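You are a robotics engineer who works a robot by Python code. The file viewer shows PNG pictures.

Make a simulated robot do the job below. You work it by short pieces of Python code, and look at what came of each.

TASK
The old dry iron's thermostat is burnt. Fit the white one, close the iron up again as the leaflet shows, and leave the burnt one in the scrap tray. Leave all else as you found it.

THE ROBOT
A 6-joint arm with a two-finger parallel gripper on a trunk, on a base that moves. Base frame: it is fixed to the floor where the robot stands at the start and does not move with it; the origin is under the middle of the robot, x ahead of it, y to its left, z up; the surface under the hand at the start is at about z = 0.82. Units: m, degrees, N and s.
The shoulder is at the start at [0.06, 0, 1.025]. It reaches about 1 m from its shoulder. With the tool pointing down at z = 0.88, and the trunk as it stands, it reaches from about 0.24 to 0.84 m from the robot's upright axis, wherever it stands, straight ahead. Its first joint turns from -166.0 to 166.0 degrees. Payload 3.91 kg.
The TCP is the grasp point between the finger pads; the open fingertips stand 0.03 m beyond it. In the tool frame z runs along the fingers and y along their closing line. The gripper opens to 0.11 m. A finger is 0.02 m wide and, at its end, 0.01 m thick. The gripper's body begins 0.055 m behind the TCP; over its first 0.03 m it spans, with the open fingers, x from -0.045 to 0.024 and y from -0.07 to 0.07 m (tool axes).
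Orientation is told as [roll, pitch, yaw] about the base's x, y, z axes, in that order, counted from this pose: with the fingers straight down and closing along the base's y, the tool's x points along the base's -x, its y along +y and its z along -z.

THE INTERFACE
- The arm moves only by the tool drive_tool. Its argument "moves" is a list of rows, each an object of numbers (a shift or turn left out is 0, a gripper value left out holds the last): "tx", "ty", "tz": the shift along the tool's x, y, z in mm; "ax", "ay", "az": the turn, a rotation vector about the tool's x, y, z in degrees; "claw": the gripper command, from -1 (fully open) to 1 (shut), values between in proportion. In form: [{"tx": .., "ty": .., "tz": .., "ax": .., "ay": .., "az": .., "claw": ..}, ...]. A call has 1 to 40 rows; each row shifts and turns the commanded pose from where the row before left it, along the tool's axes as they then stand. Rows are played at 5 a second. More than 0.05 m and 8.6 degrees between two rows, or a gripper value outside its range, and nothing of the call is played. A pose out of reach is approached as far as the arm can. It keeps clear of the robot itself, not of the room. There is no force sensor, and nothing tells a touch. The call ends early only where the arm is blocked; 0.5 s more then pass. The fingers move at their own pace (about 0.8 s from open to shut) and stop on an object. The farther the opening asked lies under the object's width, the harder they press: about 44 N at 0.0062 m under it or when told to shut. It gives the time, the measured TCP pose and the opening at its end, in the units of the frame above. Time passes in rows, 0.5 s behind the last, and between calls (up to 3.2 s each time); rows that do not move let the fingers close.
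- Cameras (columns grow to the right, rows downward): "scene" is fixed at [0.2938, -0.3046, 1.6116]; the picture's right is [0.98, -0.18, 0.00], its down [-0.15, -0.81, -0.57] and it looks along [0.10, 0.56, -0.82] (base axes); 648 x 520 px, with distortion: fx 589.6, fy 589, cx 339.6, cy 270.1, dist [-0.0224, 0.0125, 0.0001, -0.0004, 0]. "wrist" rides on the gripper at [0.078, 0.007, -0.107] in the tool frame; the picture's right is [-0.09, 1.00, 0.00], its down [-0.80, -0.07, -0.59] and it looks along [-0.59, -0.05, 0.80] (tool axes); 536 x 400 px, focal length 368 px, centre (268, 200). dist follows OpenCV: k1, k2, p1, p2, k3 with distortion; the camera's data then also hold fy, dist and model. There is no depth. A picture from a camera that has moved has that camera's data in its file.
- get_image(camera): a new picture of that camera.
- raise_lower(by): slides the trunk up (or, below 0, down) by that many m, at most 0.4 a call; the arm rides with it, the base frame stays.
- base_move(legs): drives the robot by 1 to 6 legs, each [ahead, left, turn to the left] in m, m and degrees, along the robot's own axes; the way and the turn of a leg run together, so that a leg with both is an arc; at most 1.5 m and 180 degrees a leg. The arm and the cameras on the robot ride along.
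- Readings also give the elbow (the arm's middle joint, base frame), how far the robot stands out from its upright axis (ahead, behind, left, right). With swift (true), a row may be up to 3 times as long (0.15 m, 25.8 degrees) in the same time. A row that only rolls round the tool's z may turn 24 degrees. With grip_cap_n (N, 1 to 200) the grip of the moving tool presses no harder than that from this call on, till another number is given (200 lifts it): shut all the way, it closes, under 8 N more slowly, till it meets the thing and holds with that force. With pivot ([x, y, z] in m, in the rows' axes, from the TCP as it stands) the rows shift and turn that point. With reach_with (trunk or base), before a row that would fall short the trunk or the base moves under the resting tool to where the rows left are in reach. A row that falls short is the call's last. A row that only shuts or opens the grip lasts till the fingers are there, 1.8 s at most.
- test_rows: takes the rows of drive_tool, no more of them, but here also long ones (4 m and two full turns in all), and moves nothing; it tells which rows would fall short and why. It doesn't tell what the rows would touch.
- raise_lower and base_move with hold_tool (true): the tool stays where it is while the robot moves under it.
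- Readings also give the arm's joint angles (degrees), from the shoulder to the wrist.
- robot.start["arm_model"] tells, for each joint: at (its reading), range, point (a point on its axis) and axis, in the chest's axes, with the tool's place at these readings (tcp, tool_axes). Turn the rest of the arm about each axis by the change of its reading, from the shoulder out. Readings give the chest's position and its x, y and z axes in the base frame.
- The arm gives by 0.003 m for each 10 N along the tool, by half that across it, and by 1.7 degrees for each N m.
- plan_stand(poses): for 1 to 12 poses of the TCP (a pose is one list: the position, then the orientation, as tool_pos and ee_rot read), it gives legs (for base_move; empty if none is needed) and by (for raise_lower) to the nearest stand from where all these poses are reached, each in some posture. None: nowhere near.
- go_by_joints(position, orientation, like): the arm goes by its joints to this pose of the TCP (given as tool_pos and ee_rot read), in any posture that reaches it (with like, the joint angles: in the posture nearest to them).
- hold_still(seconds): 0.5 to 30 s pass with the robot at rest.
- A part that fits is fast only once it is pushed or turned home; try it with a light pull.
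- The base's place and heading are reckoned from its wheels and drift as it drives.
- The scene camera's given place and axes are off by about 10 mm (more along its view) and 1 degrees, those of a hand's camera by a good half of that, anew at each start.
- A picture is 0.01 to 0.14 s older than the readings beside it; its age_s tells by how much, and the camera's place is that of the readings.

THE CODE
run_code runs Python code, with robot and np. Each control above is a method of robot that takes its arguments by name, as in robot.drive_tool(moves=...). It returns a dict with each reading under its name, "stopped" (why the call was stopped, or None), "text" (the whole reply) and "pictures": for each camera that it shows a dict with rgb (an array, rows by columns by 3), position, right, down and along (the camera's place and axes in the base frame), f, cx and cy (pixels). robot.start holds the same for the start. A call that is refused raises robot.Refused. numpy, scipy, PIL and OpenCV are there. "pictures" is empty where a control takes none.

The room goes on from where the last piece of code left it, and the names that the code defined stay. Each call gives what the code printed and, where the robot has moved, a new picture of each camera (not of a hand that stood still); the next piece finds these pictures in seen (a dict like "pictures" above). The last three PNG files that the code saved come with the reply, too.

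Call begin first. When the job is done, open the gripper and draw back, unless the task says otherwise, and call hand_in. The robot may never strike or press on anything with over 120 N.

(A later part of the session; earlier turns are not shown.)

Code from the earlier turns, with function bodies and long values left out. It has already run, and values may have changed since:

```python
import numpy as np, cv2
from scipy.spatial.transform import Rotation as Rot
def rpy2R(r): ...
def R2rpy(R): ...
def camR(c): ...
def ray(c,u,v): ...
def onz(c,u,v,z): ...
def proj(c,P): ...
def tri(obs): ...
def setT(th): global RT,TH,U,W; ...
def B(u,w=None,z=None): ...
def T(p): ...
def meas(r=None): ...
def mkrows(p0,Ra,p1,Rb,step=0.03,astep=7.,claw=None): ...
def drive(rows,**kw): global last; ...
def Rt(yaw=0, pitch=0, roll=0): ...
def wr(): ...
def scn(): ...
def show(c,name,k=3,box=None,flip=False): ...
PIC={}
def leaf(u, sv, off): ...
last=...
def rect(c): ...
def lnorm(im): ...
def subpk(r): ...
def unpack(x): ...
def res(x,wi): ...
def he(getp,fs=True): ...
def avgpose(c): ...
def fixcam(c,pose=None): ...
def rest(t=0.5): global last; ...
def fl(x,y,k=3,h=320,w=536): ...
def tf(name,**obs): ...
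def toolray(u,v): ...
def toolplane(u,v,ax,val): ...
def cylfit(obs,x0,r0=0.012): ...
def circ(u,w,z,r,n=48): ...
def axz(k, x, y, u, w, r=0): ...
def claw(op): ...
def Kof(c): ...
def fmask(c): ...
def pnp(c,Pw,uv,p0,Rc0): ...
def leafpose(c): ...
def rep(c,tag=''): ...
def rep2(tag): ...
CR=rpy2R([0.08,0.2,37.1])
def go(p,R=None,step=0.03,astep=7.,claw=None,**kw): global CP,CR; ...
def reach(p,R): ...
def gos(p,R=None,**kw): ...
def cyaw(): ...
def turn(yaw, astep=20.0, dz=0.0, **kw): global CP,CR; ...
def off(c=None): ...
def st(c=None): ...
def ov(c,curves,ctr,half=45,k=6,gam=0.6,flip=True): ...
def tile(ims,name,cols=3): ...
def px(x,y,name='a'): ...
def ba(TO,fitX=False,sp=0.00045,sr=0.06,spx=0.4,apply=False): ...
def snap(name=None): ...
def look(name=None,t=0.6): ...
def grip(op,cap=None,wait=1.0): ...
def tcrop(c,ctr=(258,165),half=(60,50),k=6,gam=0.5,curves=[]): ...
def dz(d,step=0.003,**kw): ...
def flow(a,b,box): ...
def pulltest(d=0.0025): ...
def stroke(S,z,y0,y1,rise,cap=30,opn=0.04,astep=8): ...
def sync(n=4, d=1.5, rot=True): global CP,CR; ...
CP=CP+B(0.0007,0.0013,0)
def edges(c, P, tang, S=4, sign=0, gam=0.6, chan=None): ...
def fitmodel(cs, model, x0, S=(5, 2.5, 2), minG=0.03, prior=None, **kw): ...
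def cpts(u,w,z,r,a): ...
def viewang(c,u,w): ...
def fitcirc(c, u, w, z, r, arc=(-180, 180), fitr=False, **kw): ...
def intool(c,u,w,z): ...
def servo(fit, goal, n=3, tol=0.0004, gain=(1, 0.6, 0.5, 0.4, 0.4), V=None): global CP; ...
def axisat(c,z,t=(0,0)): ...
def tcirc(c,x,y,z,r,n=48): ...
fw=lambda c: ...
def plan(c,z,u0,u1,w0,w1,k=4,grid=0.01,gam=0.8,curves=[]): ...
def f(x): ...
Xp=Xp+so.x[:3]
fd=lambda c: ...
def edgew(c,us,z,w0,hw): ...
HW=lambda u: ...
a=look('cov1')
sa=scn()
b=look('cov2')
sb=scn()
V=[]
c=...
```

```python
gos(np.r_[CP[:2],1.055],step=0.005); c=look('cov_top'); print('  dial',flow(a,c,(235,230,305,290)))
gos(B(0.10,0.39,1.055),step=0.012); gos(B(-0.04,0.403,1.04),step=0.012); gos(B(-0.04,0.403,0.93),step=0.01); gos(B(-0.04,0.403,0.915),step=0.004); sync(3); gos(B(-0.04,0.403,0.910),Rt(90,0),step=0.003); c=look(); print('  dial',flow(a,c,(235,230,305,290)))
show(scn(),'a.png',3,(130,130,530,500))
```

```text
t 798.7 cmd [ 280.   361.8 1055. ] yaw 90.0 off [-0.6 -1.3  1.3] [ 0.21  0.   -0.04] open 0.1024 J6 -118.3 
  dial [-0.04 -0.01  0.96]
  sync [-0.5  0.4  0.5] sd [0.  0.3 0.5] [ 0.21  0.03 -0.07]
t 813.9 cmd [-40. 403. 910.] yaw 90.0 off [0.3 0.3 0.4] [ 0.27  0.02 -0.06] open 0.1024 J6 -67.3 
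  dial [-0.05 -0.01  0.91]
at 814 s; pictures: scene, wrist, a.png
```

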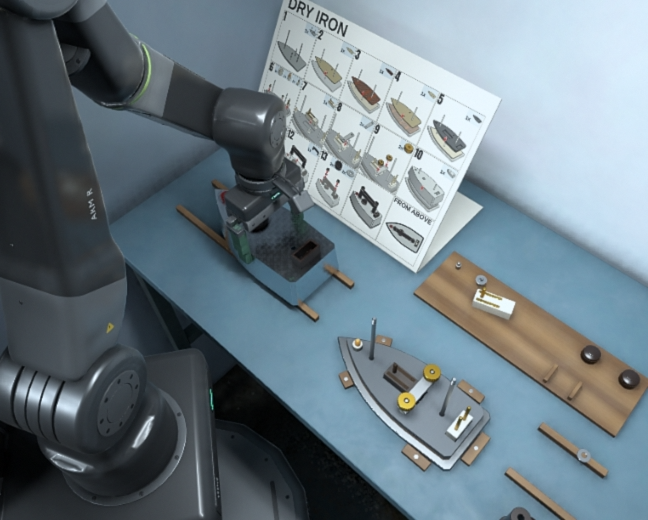

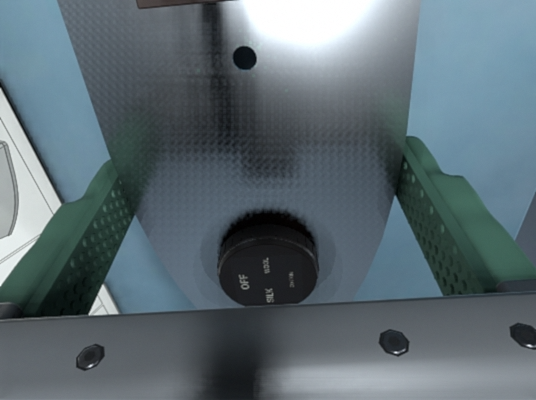

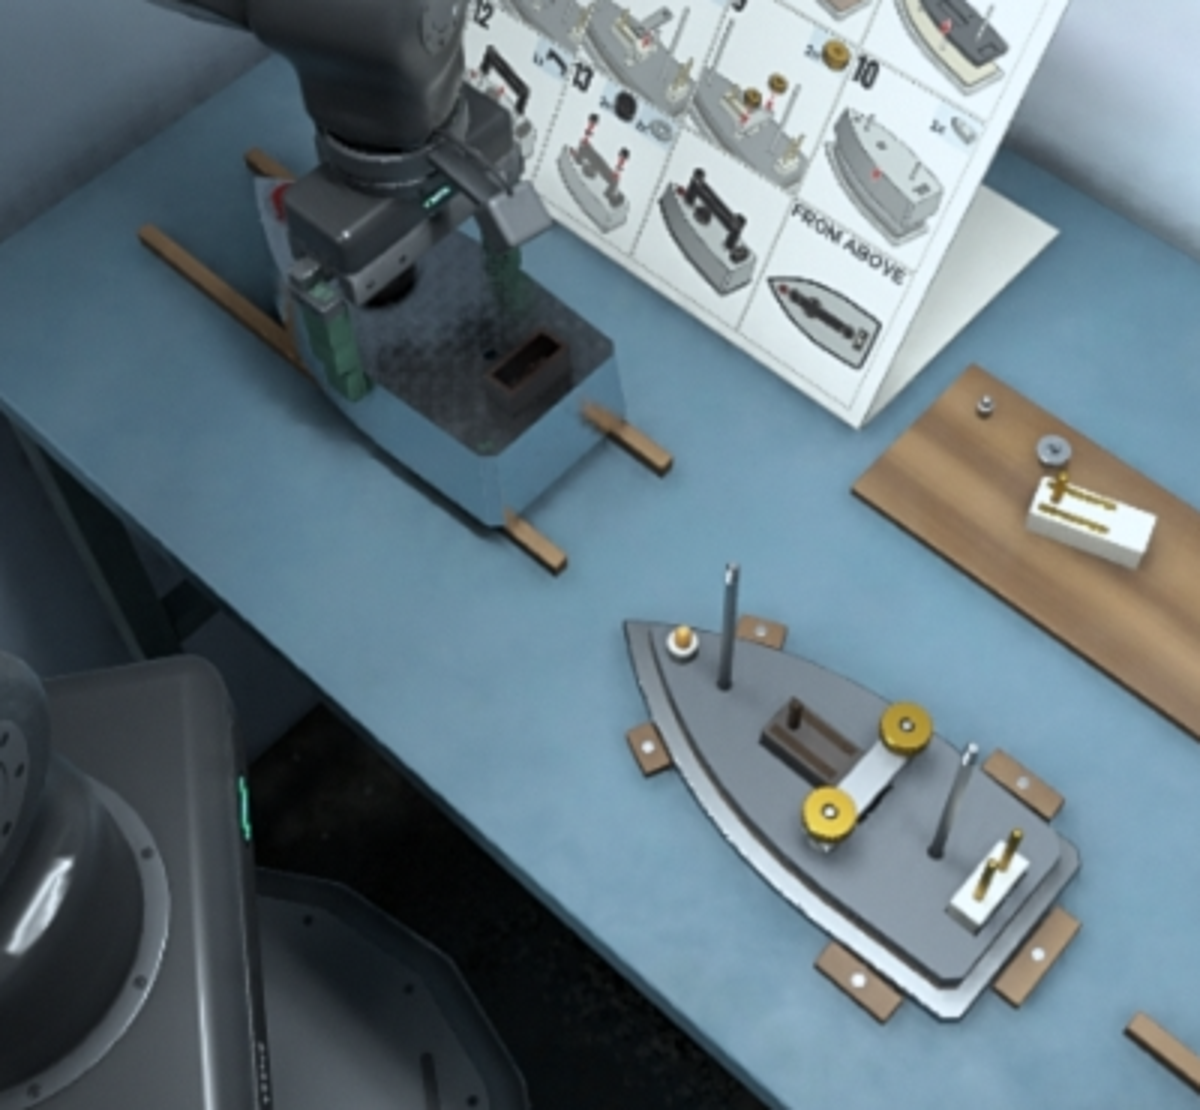

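```python
for z in (0.904,0.901,0.899):
    gos(np.r_[CP[:2],z],step=0.0015); c=look(); print('  dial',flow(a,c,(235,230,305,290)))
    if off(c)[0][2]>1.8: break
```

```text
t 815.6 cmd [-40. 403. 904.] yaw 90.0 off [0.5 1.1 0.4] [ 0.23  0.04 -0.12] open 0.1024 J6 -67.4 
  dial [-0.05 -0.01  0.91]
t 817.0 cmd [-40. 403. 901.] yaw 90.0 off [-0.7  0.1  0. ] [ 0.19  0.09 -0.05] open 0.1024 J6 -67.3 
  dial [-0.05 -0.01  0.91]
t 818.1 cmd [-40. 403. 899.] yaw 90.0 off [-0.7  0.1  2. ] [ 0.26 -0.   -0.11] open 0.1024 J6 -67.3 
  dial [-0.05 -0.01  0.91]
at 818 s; pictures: scene, wrist
```

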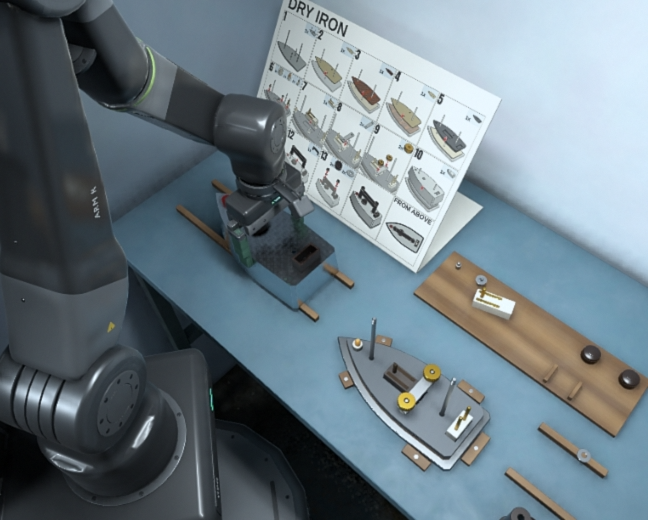

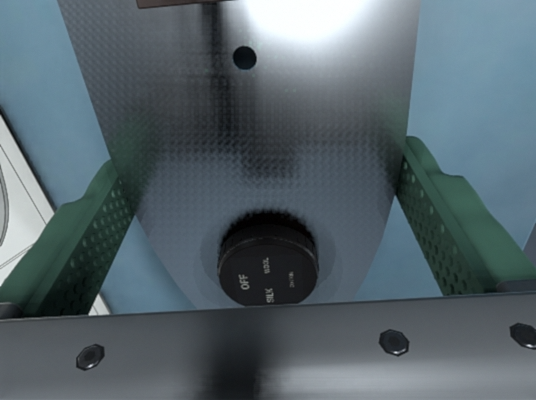

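```python
PIC['cov_down']=c
gos(np.r_[CP[:2],0.900]); grip(0.11,200,1.0); c=look('cov_rel'); print('  dial',flow(a,c,(235,230,305,290)))
dz(0.04,step=0.005); look('cov_parked1'); dz(0.09,step=0.02); look('cov_parked2')
gos(B(0.31,0.362,1.03)); grip(0.06,200,0.5); gos(B(0.31,0.362,1.0)); a1=look('in90')
turn(0); gos(B(0.28,0.34,1.0)); a2=look('in0'); turn(-90); gos(B(0.25,0.362,1.0)); a3=look('in-90'); turn(-180); gos(B(0.28,0.385,1.0)); a4=look('in180')
tile([ov(x,[],B(0.28,0.362,0.86),(95,75),4,0.8) for x in (a1,a2,a3,a4)],'a.png',2)
```

```text
t 820.9 cmd [-40. 403. 900.] yaw 90.0 off [-0.3  0.7  0.4] [ 0.2   0.04 -0.1 ] open 0.1101 J6 -67.3 
  dial [-0.02  0.95  0.9 ]
t 823.6 cmd [-40. 403. 940.] yaw 90.0 off [1.4 0.3 0.5] [ 0.2  -0.02 -0.14] open 0.1101 J6 -67.5 
t 825.7 cmd [ -40.  403. 1030.] yaw 90.0 off [-0.3  0.8 -0.2] [ 0.27 -0.01 -0.12] open 0.1101 J6 -67.3 
t 832.1 cmd [ 310.  362. 1000.] yaw 90.0 off [0.2 2.2 0.8] [ 0.15  0.04 -0.12] open 0.06 J6 -122.0 
t 834.8 cmd [ 280.  340. 1000.] yaw -0.0 off [0.5 0.1 1.5] [-0.05 -0.11  0.2 ] open 0.06 J6 -30.1 
t 837.8 cmd [ 250.  362. 1000.] yaw -90.0 off [0.7 1.3 1.5] [0.1  0.1  0.21] open 0.06 J6 65.2 
t 840.8 cmd [ 280.  385. 1000.] yaw -180.0 off [-0.6  1.6  1.5] [ 0.   -0.12  0.07] open 0.06 J6 153.5
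at 841 s; pictures: scene, wrist, a.png
```

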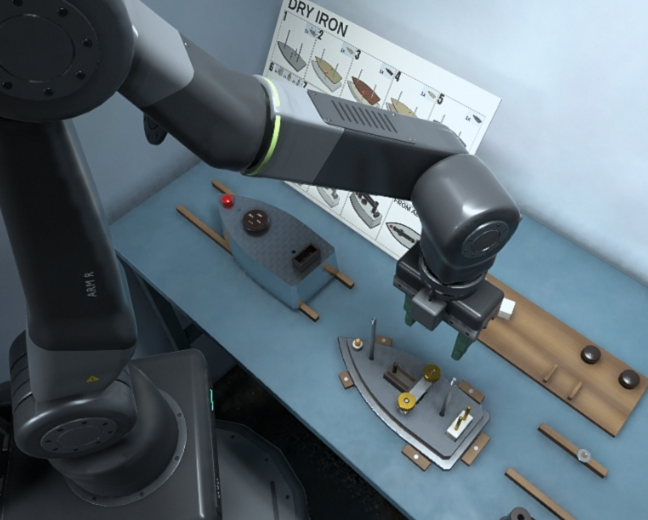

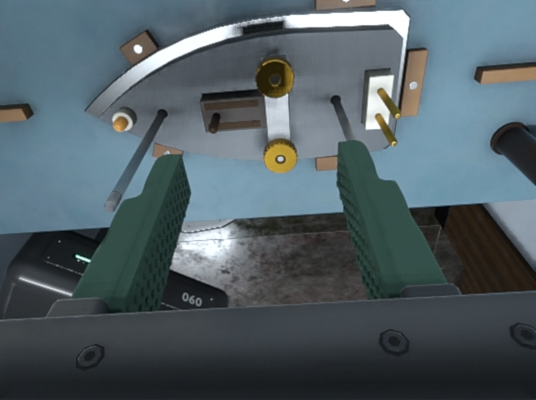

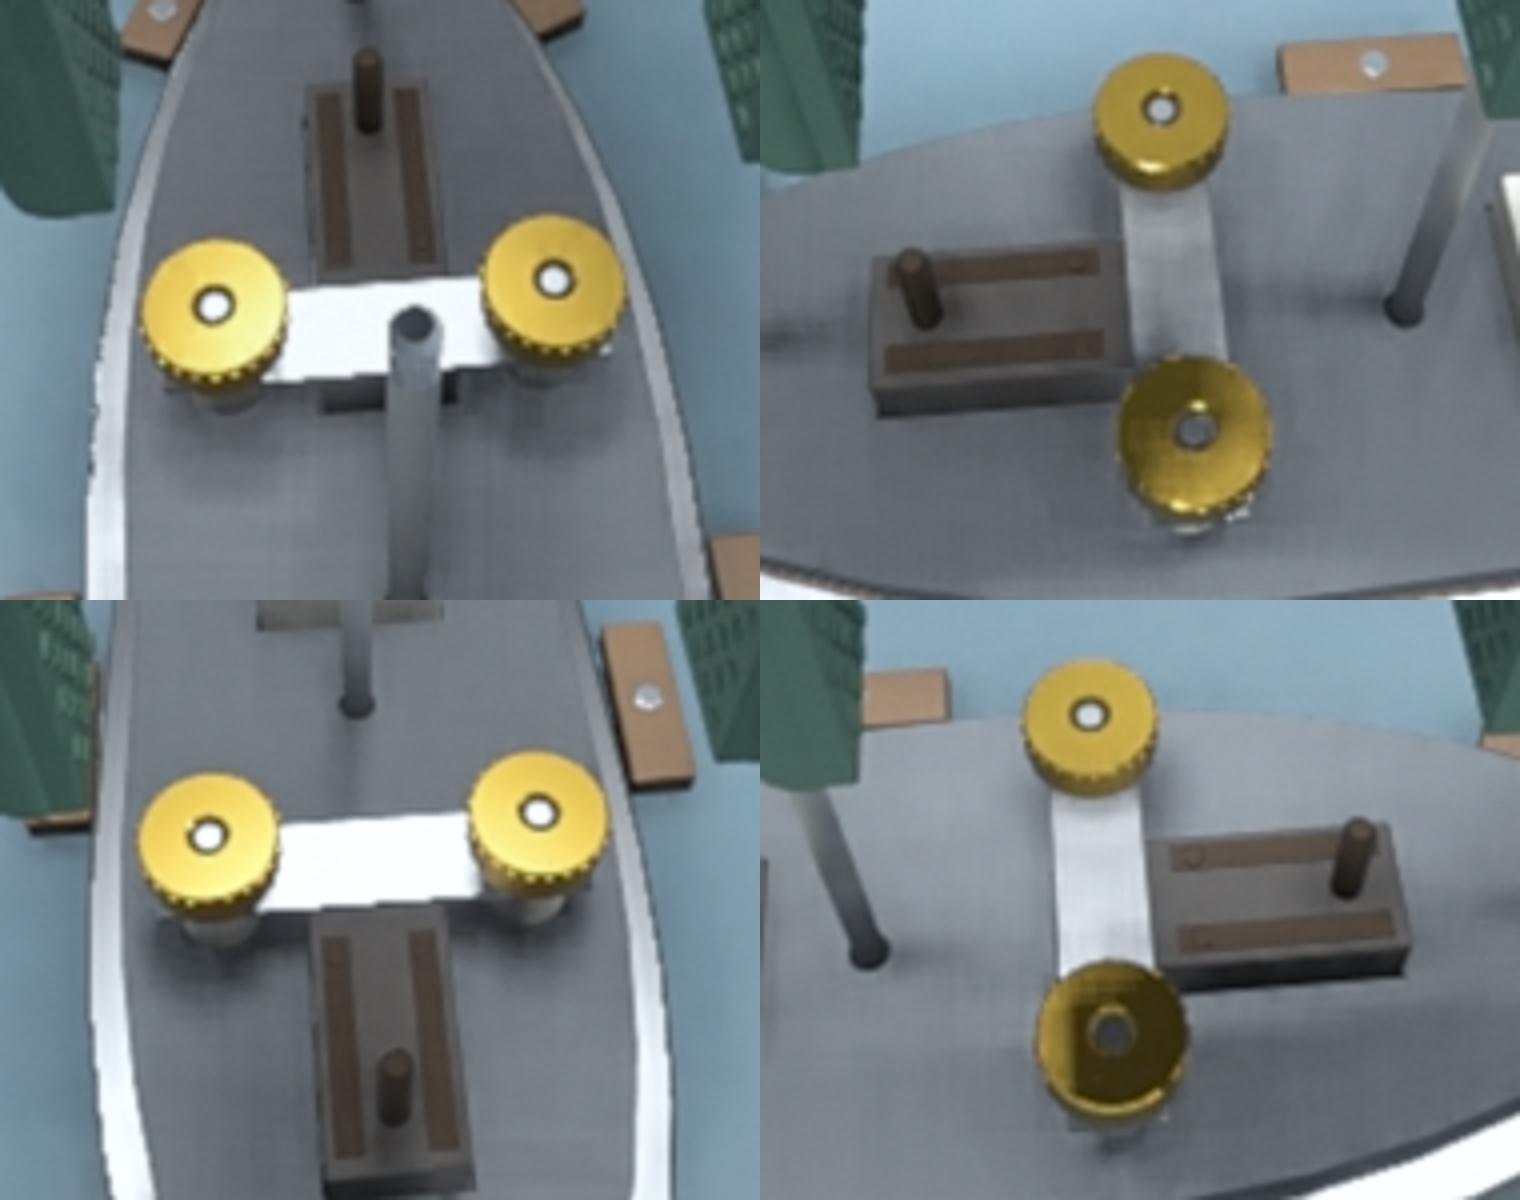

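```python
r=ba({'N1':[px(212,306),px(1195,430),px(539,813),px(1089,715)],'N2':[px(553,280),px(1161,109),px(207,836),px(1111,1033)],
'spin':[px(368,57),px(911,260),px(397,1060),px(1360,828)],'FN':[px(306,87),px(869,385),px(470,1160),px(1389,822)],'FF':[px(427,80),px(873,257),px(322,1168),px(1411,945)],
'baseR':[px(1405,310),px(357,705),px(869,950)],'dot':[px(1374,64)]+[(PIC['in180'],345,-1)][:0]+[px(1374,64)]} if 0 else
{'N1':[px(212,306),px(1195,430),px(539,813),px(1089,715)],'N2':[px(553,280),px(1161,109),px(207,836),px(1111,1033)],
'spin':[px(368,57),px(911,260),px(397,1060),px(1360,828)],'FN':[px(306,87),px(869,385),px(470,1160),px(1389,822)],'FF':[px(427,80),px(873,257),px(322,1168),px(1411,945)],
'baseR':[px(1405,310),px(357,705),px(869,950)]},apply=True)
IN=[PIC[k] for k in ('in90','in0','in-90','in180')]
for k in ('N1','N2'):
    a_=np.radians(np.arange(-80,80,5.))
    x,e=fitmodel(IN,lambda x,c:cpts(x[0],x[1],x[2],x[3],a_+viewang(c,x[0],x[1])),np.r_[r[k],0.012],S=(3,2,1.5)); print(k,x*1000,e)
tile([plan(IN[1],.856,.19,.38,.305,.42,7),plan(IN[3],.856,.19,.38,.305,.42,7)],'b.png',1)
```

```text
rms px 0.2841810884381835 max 0.6197804519591443 dX [-0.  0.] [0.001 0.001] pose corr rms 0.24389266246357422
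  N1 [286.4 333.9 875.6] sd [0.3 0.3 0.6]
  N2 [286.6 390.  875.6] sd [0.3 0.3 0.6]
  spin [244.1 362.3 881.9] sd [0.3 0.3 0.6]
  FN [234.6 351.  859.4] sd [0.3 0.3 0.7]
  FF [235.1 374.1 859.5] sd [0.3 0.3 0.7]
  baseR [328.6 361.8 846. ] sd [0.3 0.3 0.8]
N1 [286.3115 334.035  876.1745  11.4332] (128, 0.16)
N2 [286.5699 390.0925 875.6108  11.6899] (128, 0.15)
at 841 s; pictures: b.png
```

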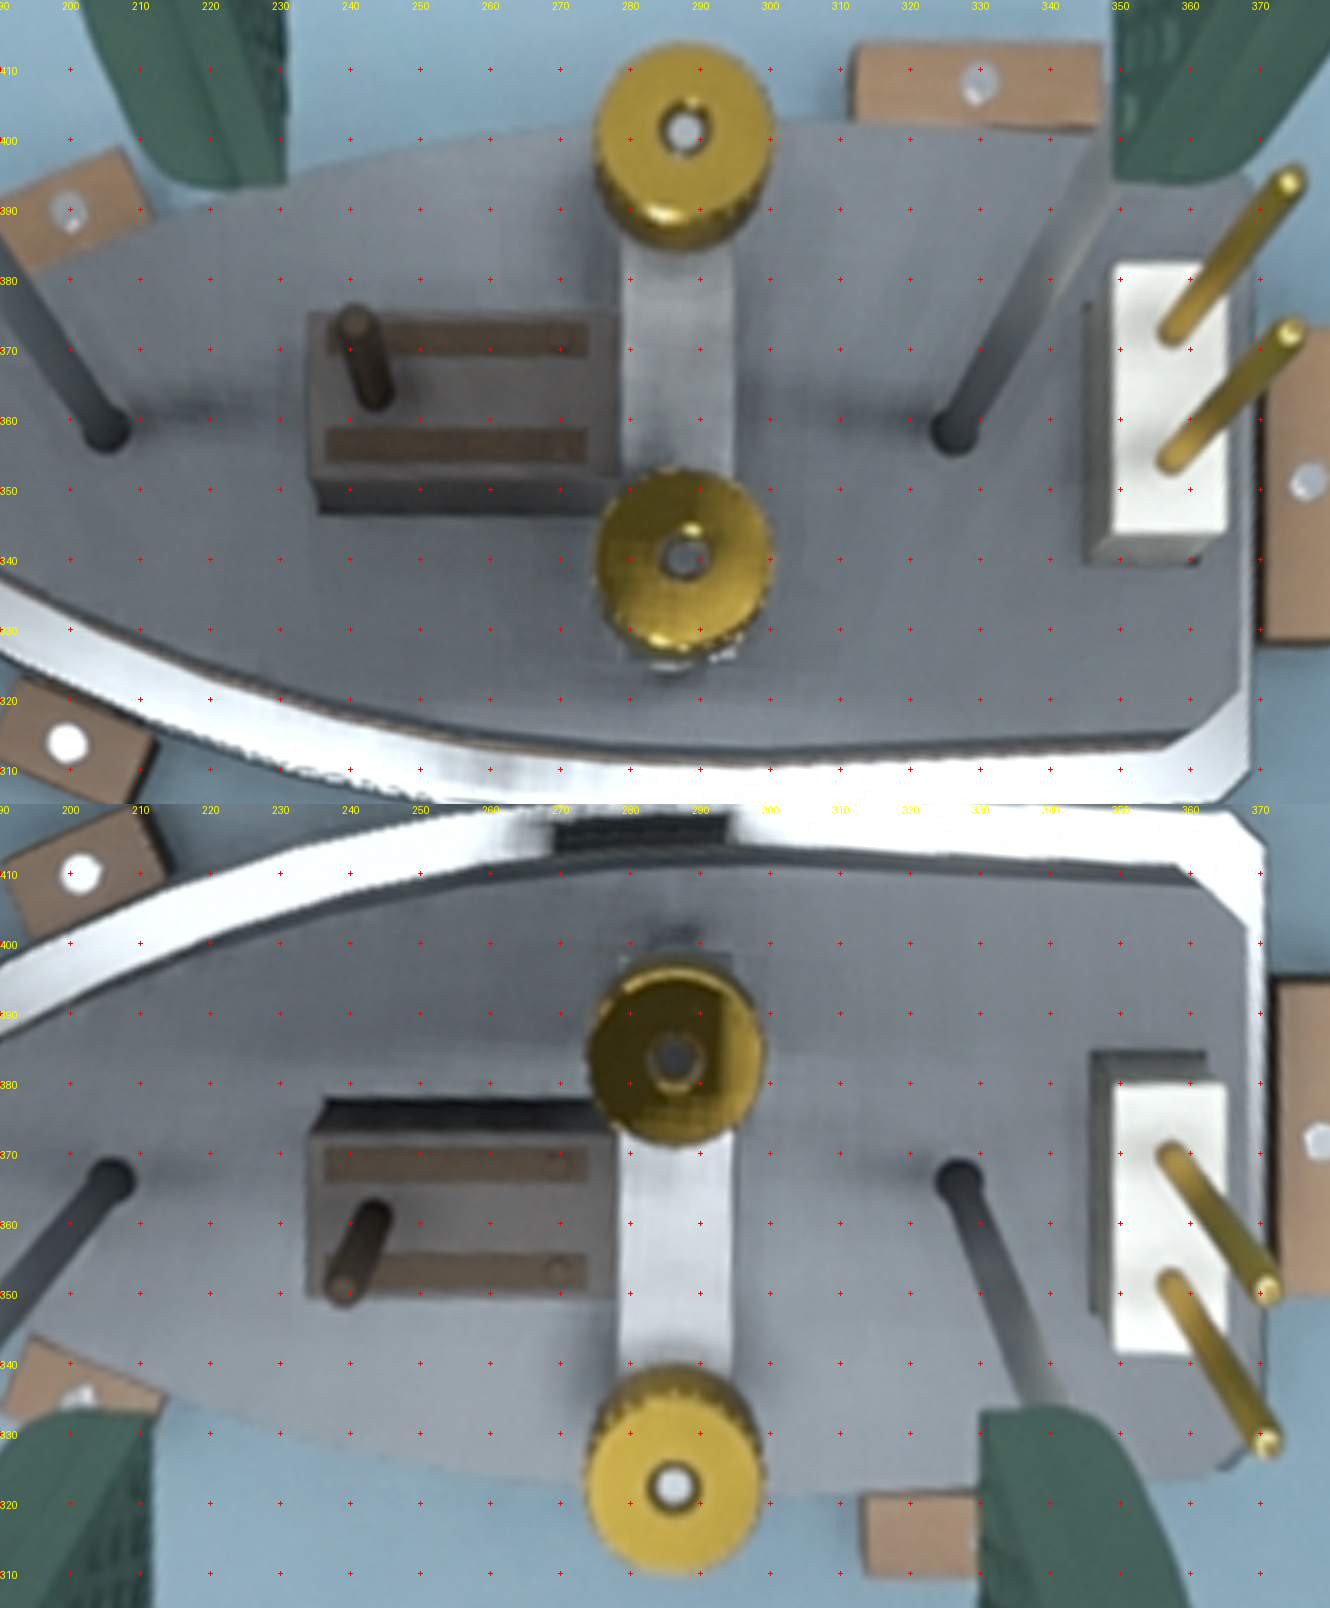

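```python
N1=np.array([.2864,.3340]); N2=np.array([.2866,.3901]); SF=np.array([.2022,.3620]); SR=np.array([.3286,.3617])
gos(B(0.30,0.36,1.06)); turn(0); grip(0.034,200,0.8); gos(B(0.36,0.22,1.15)); turn(60); c=look(); s3=scn()
def box(x0,x1,y0,y1,z0,z1):
    return np.array([[x0,y0,z0],[x1,y0,z0],[x1,y1,z0],[x0,y1,z0],[x0,y0,z0],[x0,y0,z1],[x1,y0,z1],[x1,y0,z0],[x1,y0,z1],[x1,y1,z1],[x1,y1,z0],[x1,y1,z1],[x0,y1,z1],[x0,y1,z0],[x0,y1,z1],[x0,y0,z1]])
tw=lambda P:c['p']+np.atleast_2d(P)@c['R'].T
print(proj(s3,c['p']))
tile([ov(s3,[tw(box(-.045,.024,-.07,.07,-.055,-.085)),tw(box(-.01,.01,.017,.027,.03,-.04)),tw(Xp)],tw([0.02,0,-.06])[0],(110,100),6,0.6,flip=False)],'a.png')
```

```text
t 849.2 cmd [ 360.  220. 1150.] yaw 60.0 off [ 1.4 -0.   1.6] [0.26 0.14 0.13] open 0.0342 J6 -112.1 
[[427.2847 426.4045]]
at 849 s; pictures: scene, wrist, a.png
```

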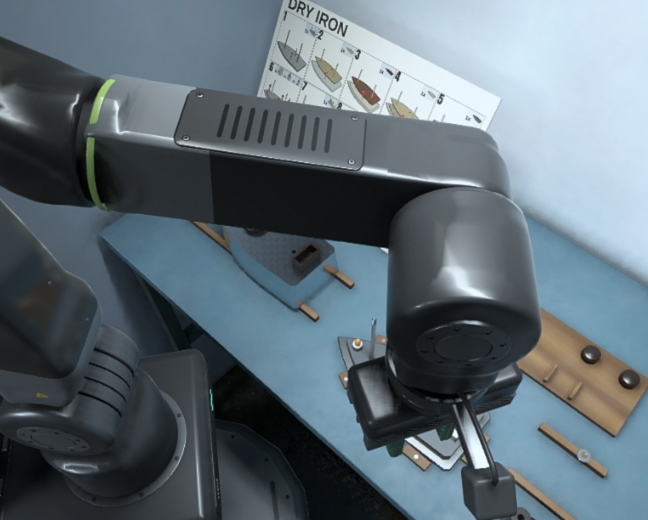

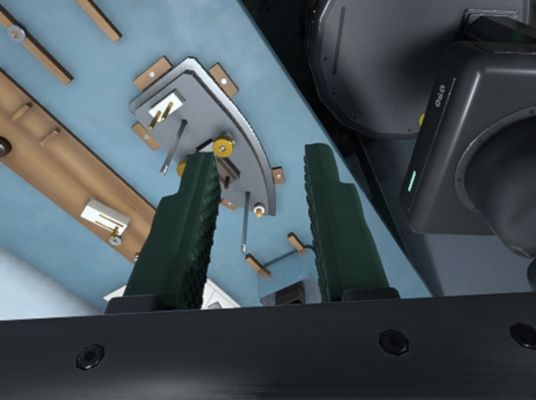

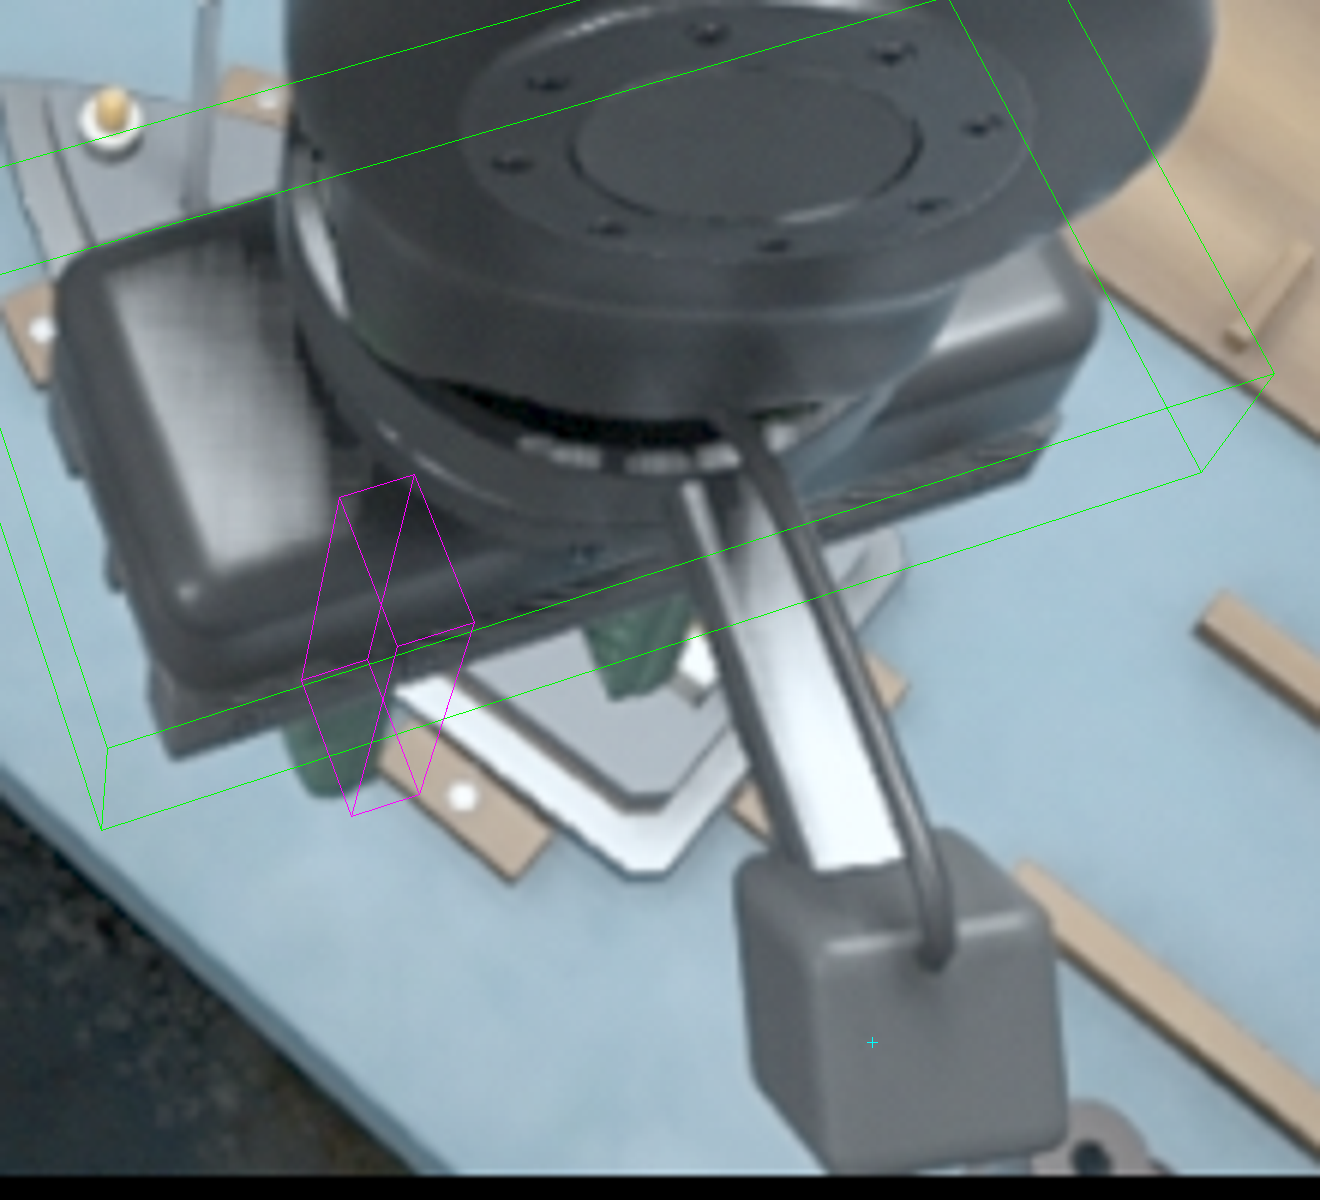

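```python
OBST={'studF':(SF,.846,.960,.003),'studR':(SR,.846,.960,.003),'spindle':((.2441,.3623),.859,.882,.003),'plug1':((.357,.353),.85,.900,.002),'plug2':((.357,.371),.85,.900,.002)}
def clear(p,R,op):
    bx=[((-.045,.024),(-.07,.07),(-.085,-.055)),((-.05,.045),(-.07,.07),(-.25,-.089)),((.062,.11),(-.012,.03),(-.14,-.089))]
    for sg in (1,-1):
        for (x,z0,z1,t) in [(.010,.014,.03,.010),(.012,-.036,.014,.017),(.016,-.055,-.036,.028)]:
            bx.append(((-x,x),tuple(sorted((sg*op/2,sg*(op/2+t)))),(z0,z1)))
    bx=np.array(bx); best=(9,None)
    for k,(uw,z0,z1,r_) in OBST.items():
        zs=np.linspace(z0,z1,30); q=(B(np.c_[np.tile(uw,(30,1)),zs])-p)@R
        d=np.maximum(np.maximum(bx[None,:,:,0]-q[:,None,:],q[:,None,:]-bx[None,:,:,1]),0)
        dd=np.hypot(np.maximum(np.hypot(d[...,0],d[...,1])-r_,0),d[...,2])
        if dd.min()<best[0]: best=(float(dd.min()),k,int(dd.min(0).argmin()))
    return best
MARG=0.003
def pathok(p1,R1=None,dyaw=None):
    op=last['opening']; n=24; worst=(9,)
    rv=np.array([0,0,-dyaw]) if dyaw is not None else Rot.from_matrix(CR.T@R1).as_rotvec(degrees=True)
    if dyaw is not None: n=max(24,int(abs(dyaw)/4))
    n=max(n,int(np.linalg.norm(p1-CP)/0.004))
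    for t in np.linspace(0,1,n+1)[1:]:
        worst=min(worst,clear(CP+t*(p1-CP),CR@Rot.from_rotvec(rv*t,degrees=True).as_matrix(),op))
    if worst[0]<MARG: raise RuntimeError('would come too near %s'%(worst,))
    return worst
if '_go' not in globals(): _go,_turn=go,turn
def go(p,R=None,**kw):
    pathok(np.array(p,float),CR if R is None else R); return _go(p,R,**kw)
def turn(yaw,astep=20.,dz=0.,**kw):
    pathok(CP+[0,0,dz],dyaw=yaw-cyaw()); return _turn(yaw,astep,dz,**kw)
for nm,N in (('N1',N1),('N2',N2)):
    print(nm,[(ya,round(clear(B(*N,.897),Rt(ya),.034)[0]*1000,1)) for ya in range(-5,150,5)])
gos(B(*N2,1.03)); gos(B(*N2,0.94),step=0.015); gos(B(*N2,0.925),step=0.005); sync(3); gos(B(*N2,0.915),Rt(56),step=0.004); a=look('n2a')
turn(8); b=look('n2b'); turn(104); c=look('n2c')
tile([ov(x,[circ(*N2,.876,.0118),circ(*N2,.8615,.0118)],B(*N2,.868),50,5,0.8) for x in (a,b,c)],'a.png')
```

```text
N1 [(-5, 0.0), (0, 0.0), (5, 0.0), (10, 0.0), (15, 0.0), (20, 0.0), (25, 0.0), (30, 0.0), (35, 0.0), (40, 0.0), (45, 0.0), (50, 0.0), (55, 0.0), (60, 0.0), (65, 0.0), (70, 3.2), (75, 6.6), (80, 9.7), (85, 12.6), (90, 15.2), (95, 17.5), (100, 19.4), (105, 19.0), (110, 16.4), (115, 14.3), (120, 10.9), (125, 5.0), (130, 2.8), (135, 6.3), (140, 9.5), (145, 12.0)]
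N2 [(-5, 0.0), (0, 1.4), (5, 5.0), (10, 8.3), (15, 11.3), (20, 12.5), (25, 13.3), (30, 13.7), (35, 12.3), (40, 9.7), (45, 6.5), (50, 3.0), (55, 5.1), (60, 11.0), (65, 14.4), (70, 16.6), (75, 19.2), (80, 19.3), (85, 17.3), (90, 15.0), (95, 12.4), (100, 9.4), (105, 6.2), (110, 2.8), (115, 0.0), (120, 0.0), (125, 0.0), (130, 0.0), (135, 0.0), (140, 0.0), (145, 0.0)]
  sync [-0.2  1.1  1.4] sd [0.5 0.9 0.1] [0.26 0.13 0.14]
t 859.0 cmd [286.6 390.1 915. ] yaw 56.0 off [ 0.6  0.3 -0.9] [0.11 0.16 0.3 ] open 0.0342 J6 -83.8 
t 860.5 cmd [286.6 390.1 915. ] yaw 8.0 off [0.6 0.5 0.2] [-0.04  0.13  0.27] open 0.0342 J6 -35.7 
t 863.2 cmd [286.6 390.1 915. ] yaw 104.0 off [ 1.2 -0.2 -0.3] [-0.16 -0.06 -0.26] open 0.0342 J6 -130.9
at 863 s; pictures: scene, wrist, a.png
```

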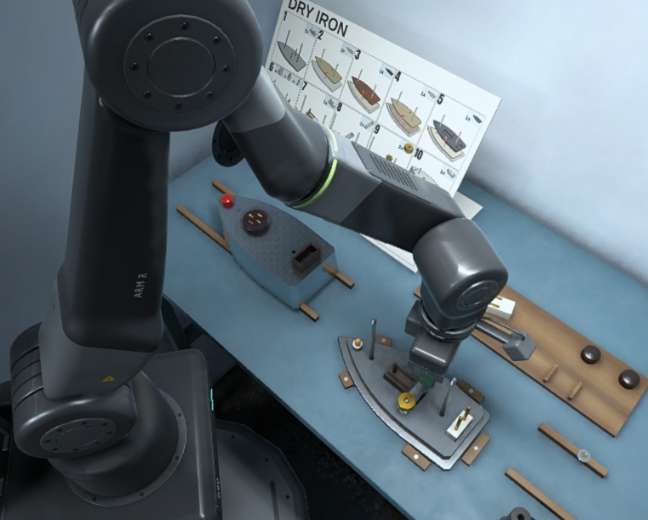

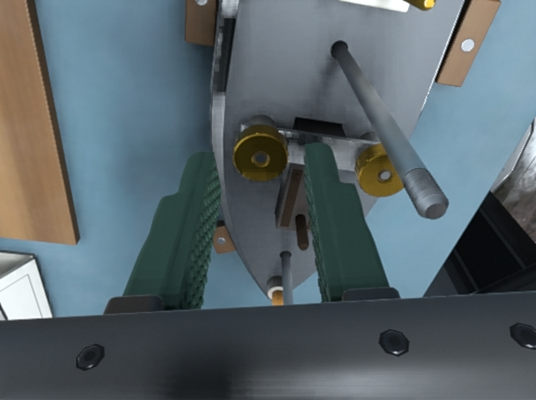

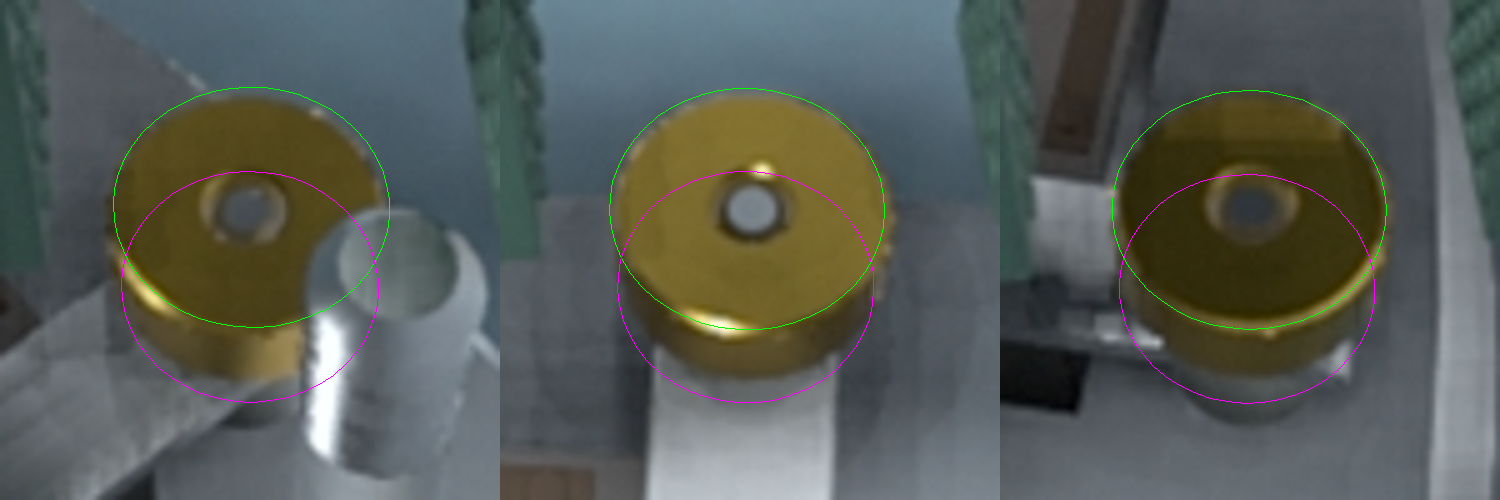

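```python
def clear(p,R,op):
    bx=[((-.024,.024),(-.07,.07),(-.085,-.055)),((-.045,0),(-.06,.06),(-.085,-.055)),((-.05,.045),(-.07,.07),(-.25,-.089)),((.062,.11),(-.012,.03),(-.14,-.089))]
    for sg in (1,-1):
        for (x,z0,z1,t) in [(.010,.014,.03,.010),(.012,-.036,.014,.017),(.016,-.055,-.036,.028)]:
            bx.append(((-x,x),tuple(sorted((sg*op/2,sg*(op/2+t)))),(z0,z1)))
    bx=np.array(bx); best=(9,None)
    for k,(uw,z0,z1,r_) in OBST.items():
        zs=np.linspace(z0,z1,30); q=(B(np.c_[np.tile(uw,(30,1)),zs])-p)@R
        d=np.maximum(np.maximum(bx[None,:,:,0]-q[:,None,:],q[:,None,:]-bx[None,:,:,1]),0)
        dd=np.hypot(np.maximum(np.hypot(d[...,0],d[...,1])-r_,0),d[...,2])
        if dd.min()<best[0]: best=(float(dd.min()),k,int(dd.min(0).argmin()))
    return best
def nstroke(N,z,y0,y1,rise=0.,cap=30,opn=0.034,adapt=0.3,verbose=True):
    global CP
    grip(opn,cap,0.6); turn(y0,astep=16); go(B(*N,z),Rt(y0)); rest(0.5); c0=snap()
    if adapt: CP=CP+adapt*(c0['p']-CP)
    o=grip(0,cap,0.7); a=snap(); turn(y1,astep=12,dz=rise); rest(0.6); b=snap()
    if verbose: print('  free',np.round(T(c0['p']-c0['cp'])*1000,1),'grip',o,np.round(T(a['p'])*1000,1),'end',np.round(T(b['p'])*1000,1),'off',np.round(off(b)[0],1),np.round(off(b)[1][2],2),b['open'])
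    return a,b
CP=CP+B(.0007,0,0); turn(8); gos(B(*N2,0.897),step=0.003); ims=[]; TOT2=0
for k in range(4):
    a,b=nstroke(N2,0.897,8,104); TOT2+=96
    ims+=[tcrop(x,ctr=(260,165),half=(48,45),k=4,gam=0.7) for x in (a,b)]
tile(ims,'a.png',4)
```

```text
free [-2.2  0.   0.3] grip 0.0221 [285.9 389.8 897.4] end [286.4 389.8 897.3] off [ 0.5 -0.3  0.2] 0.14 0.0219
  free [ 0.1  0.1 -0.6] grip 0.0224 [286.7 389.8 896.8] end [286.1 389.7 896.9] off [-0.5 -0.4  0.1] 0.26 0.0222
  free [ 0.9  0.2 -0. ] grip 0.0221 [286.7 388.9 897.6] end [287.  389.4 897.8] off [ 0.1 -0.7  0.8] 0.18 0.022
  free [-0.4 -1.  -0.3] grip 0.0226 [286.  390.1 896.7] end [286.3 389.1 897.3] off [-0.2 -0.7  0.4] 0.23 0.0226
at 899 s; pictures: scene, wrist, a.png
```

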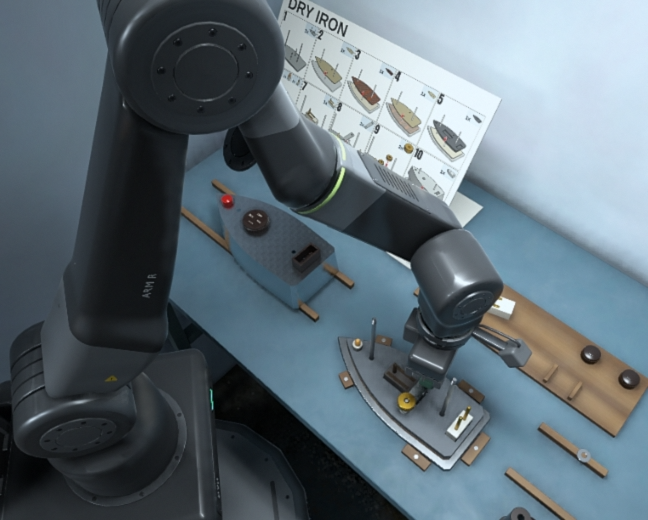

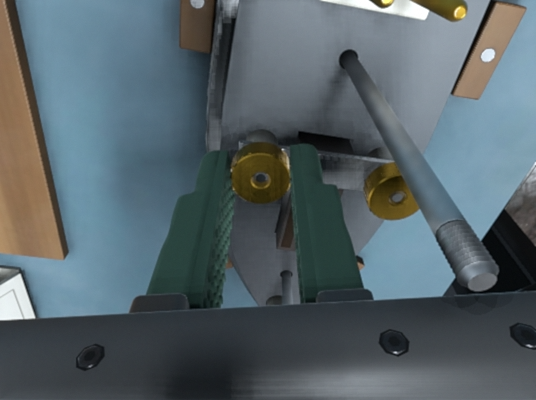

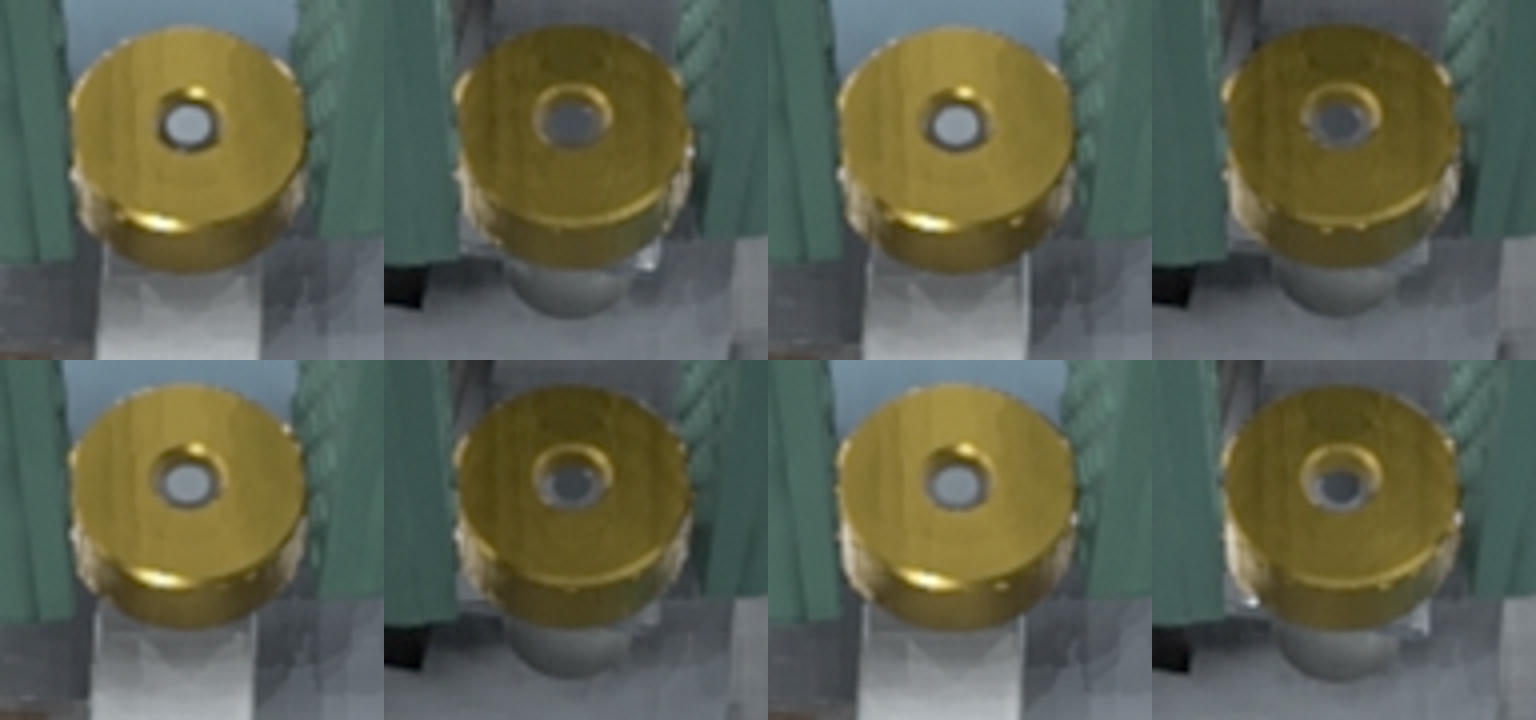

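```python
ims=[]
for k in range(8):
    rise=0.002 if k%4==3 else 0
    a,b=nstroke(N2,0.897+TOT2/360*0.0007,8,104,rise=rise); TOT2+=96
    ims+=[tcrop(b,ctr=(260,165),half=(48,45),k=4,gam=0.7)]
    if rise and k<7: dz(-rise)
print(TOT2); tile(ims,'a.png',4)
```

```text
free [-0.9 -0.6 -0.9] grip 0.0223 [285.4 388.7 896.7] end [286.8 389.7 897.3] off [ 0.5 -0.3 -0.2] 0.46 0.0223
  free [-0.4 -0.2 -0.8] grip 0.0218 [286.3 389.6 897.6] end [286.8 389.1 897.5] off [ 0.3 -0.9 -0.2] 0.39 0.0218
  free [-0.  -0.   0.5] grip 0.0222 [286.  390.2 899.3] end [287.7 389.5 899.3] off [ 1.1 -0.6  1. ] 0.42 0.0222
  free [1.7 1.3 0.4] grip 0.0225 [286.7 390.8 899.2] end [287.3 389.5 898.9] off [ 0.2 -1.  -1.5] 0.18 0.0225
  free [ 0.  -0.4  0.4] grip 0.0224 [287.1 389.5 898.8] end [287.  389.5 898.6] off [ 0.4 -0.5  0. ] 0.3 0.0224
  free [ 0.3 -0.3  0.5] grip 0.0222 [286.7 390.2 899.4] end [287.4 389.5 899.1] off [ 0.7 -0.5  0.2] 0.62 0.0222
  free [ 0.1 -0.3 -0.4] grip 0.022 [286.6 390.2 898.8] end [286.8 389.6 899.9] off [ 0.1 -0.4  1.1] 0.63 0.022
  free [-0.1  0.1  0.2] grip 0.0221 [286.4 390.5 899.7] end [287.1 389.8 900. ] off [ 0.5 -0.4 -1.1] 0.56 0.0221
1152
at 971 s; pictures: scene, wrist, a.png
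```

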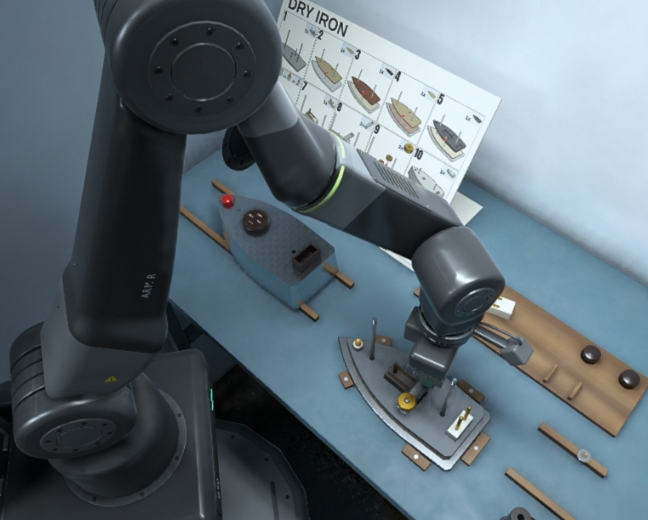

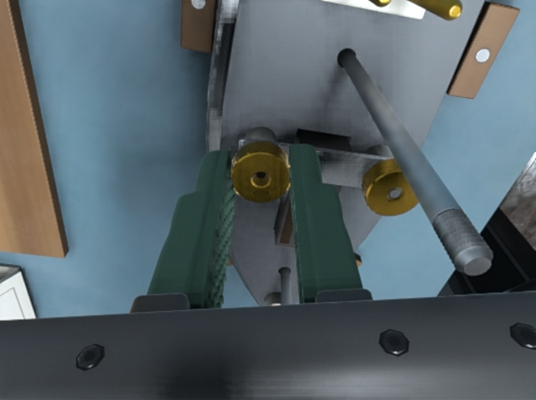

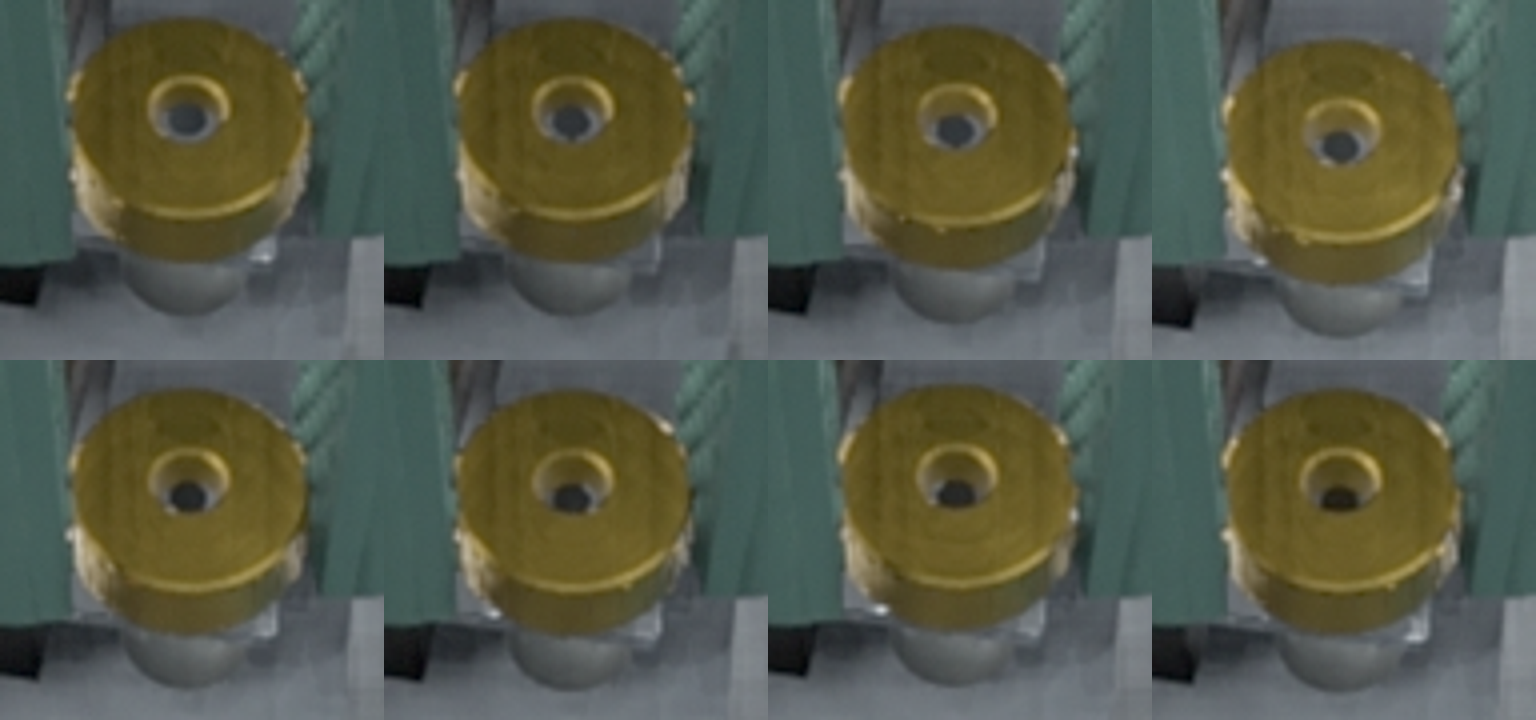

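```python
dz(-0.002); ims=[]; b0=b
for k in range(5):
    a,b=nstroke(N2,0.897+TOT2/360*0.0007,8,104,rise=0.0025); TOT2+=96
    f=flow(b0,b,(295,122,350,147)); g=flow(b0,b,(236,150,286,200)); print(TOT2,'ground',f,'nut',g)
    ims+=[tcrop(b,ctr=(260,165),half=(48,45),k=4,gam=0.7)]
    if b['p'][2]-a['p'][2]>0.0016 and (f is None or f[1]-g[1]<-1.8): print('free'); break
    dz(-0.0025)
tile(ims,'a.png',4)
```

```text
free [-0.3 -0.6  0.9] grip 0.0224 [286.9 391.3 899.8] end [285.4 388.8 900.8] off [-1.2 -1.1 -1.2] 0.65 0.0224
1248 ground [-0.49 -1.54  0.98] nut [-0.53 -1.62  0.84]
  free [ 0.3 -0.5 -0.4] grip 0.0226 [286.8 390.  898.3] end [286.8 389.6 898.7] off [ 0.1 -0.4 -3. ] 0.46 0.0226
1344 ground [-0.13  0.98  0.99] nut [-0.45  2.14  0.84]
  free [-1.4 -0.  -0. ] grip 0.0222 [285.9 390.7 899.9] end [285.7 390.3 899.5] off [-0.4  0.2 -2.6] 0.73 0.0221
1440 ground [ 0.13 -1.29  0.98] nut [-0.52 -0.62  0.86]
  free [-0.9  0.8 -0.3] grip 0.0219 [285.7 390.9 899.2] end [285.6 389.9 902.5] off [-0.7 -0.4  0.3] 0.86 0.0219
1536 ground [ 0.2  -3.78  0.98] nut [-0.78 -0.13  0.87]
free
at 1012 s; pictures: scene, wrist, a.png
```

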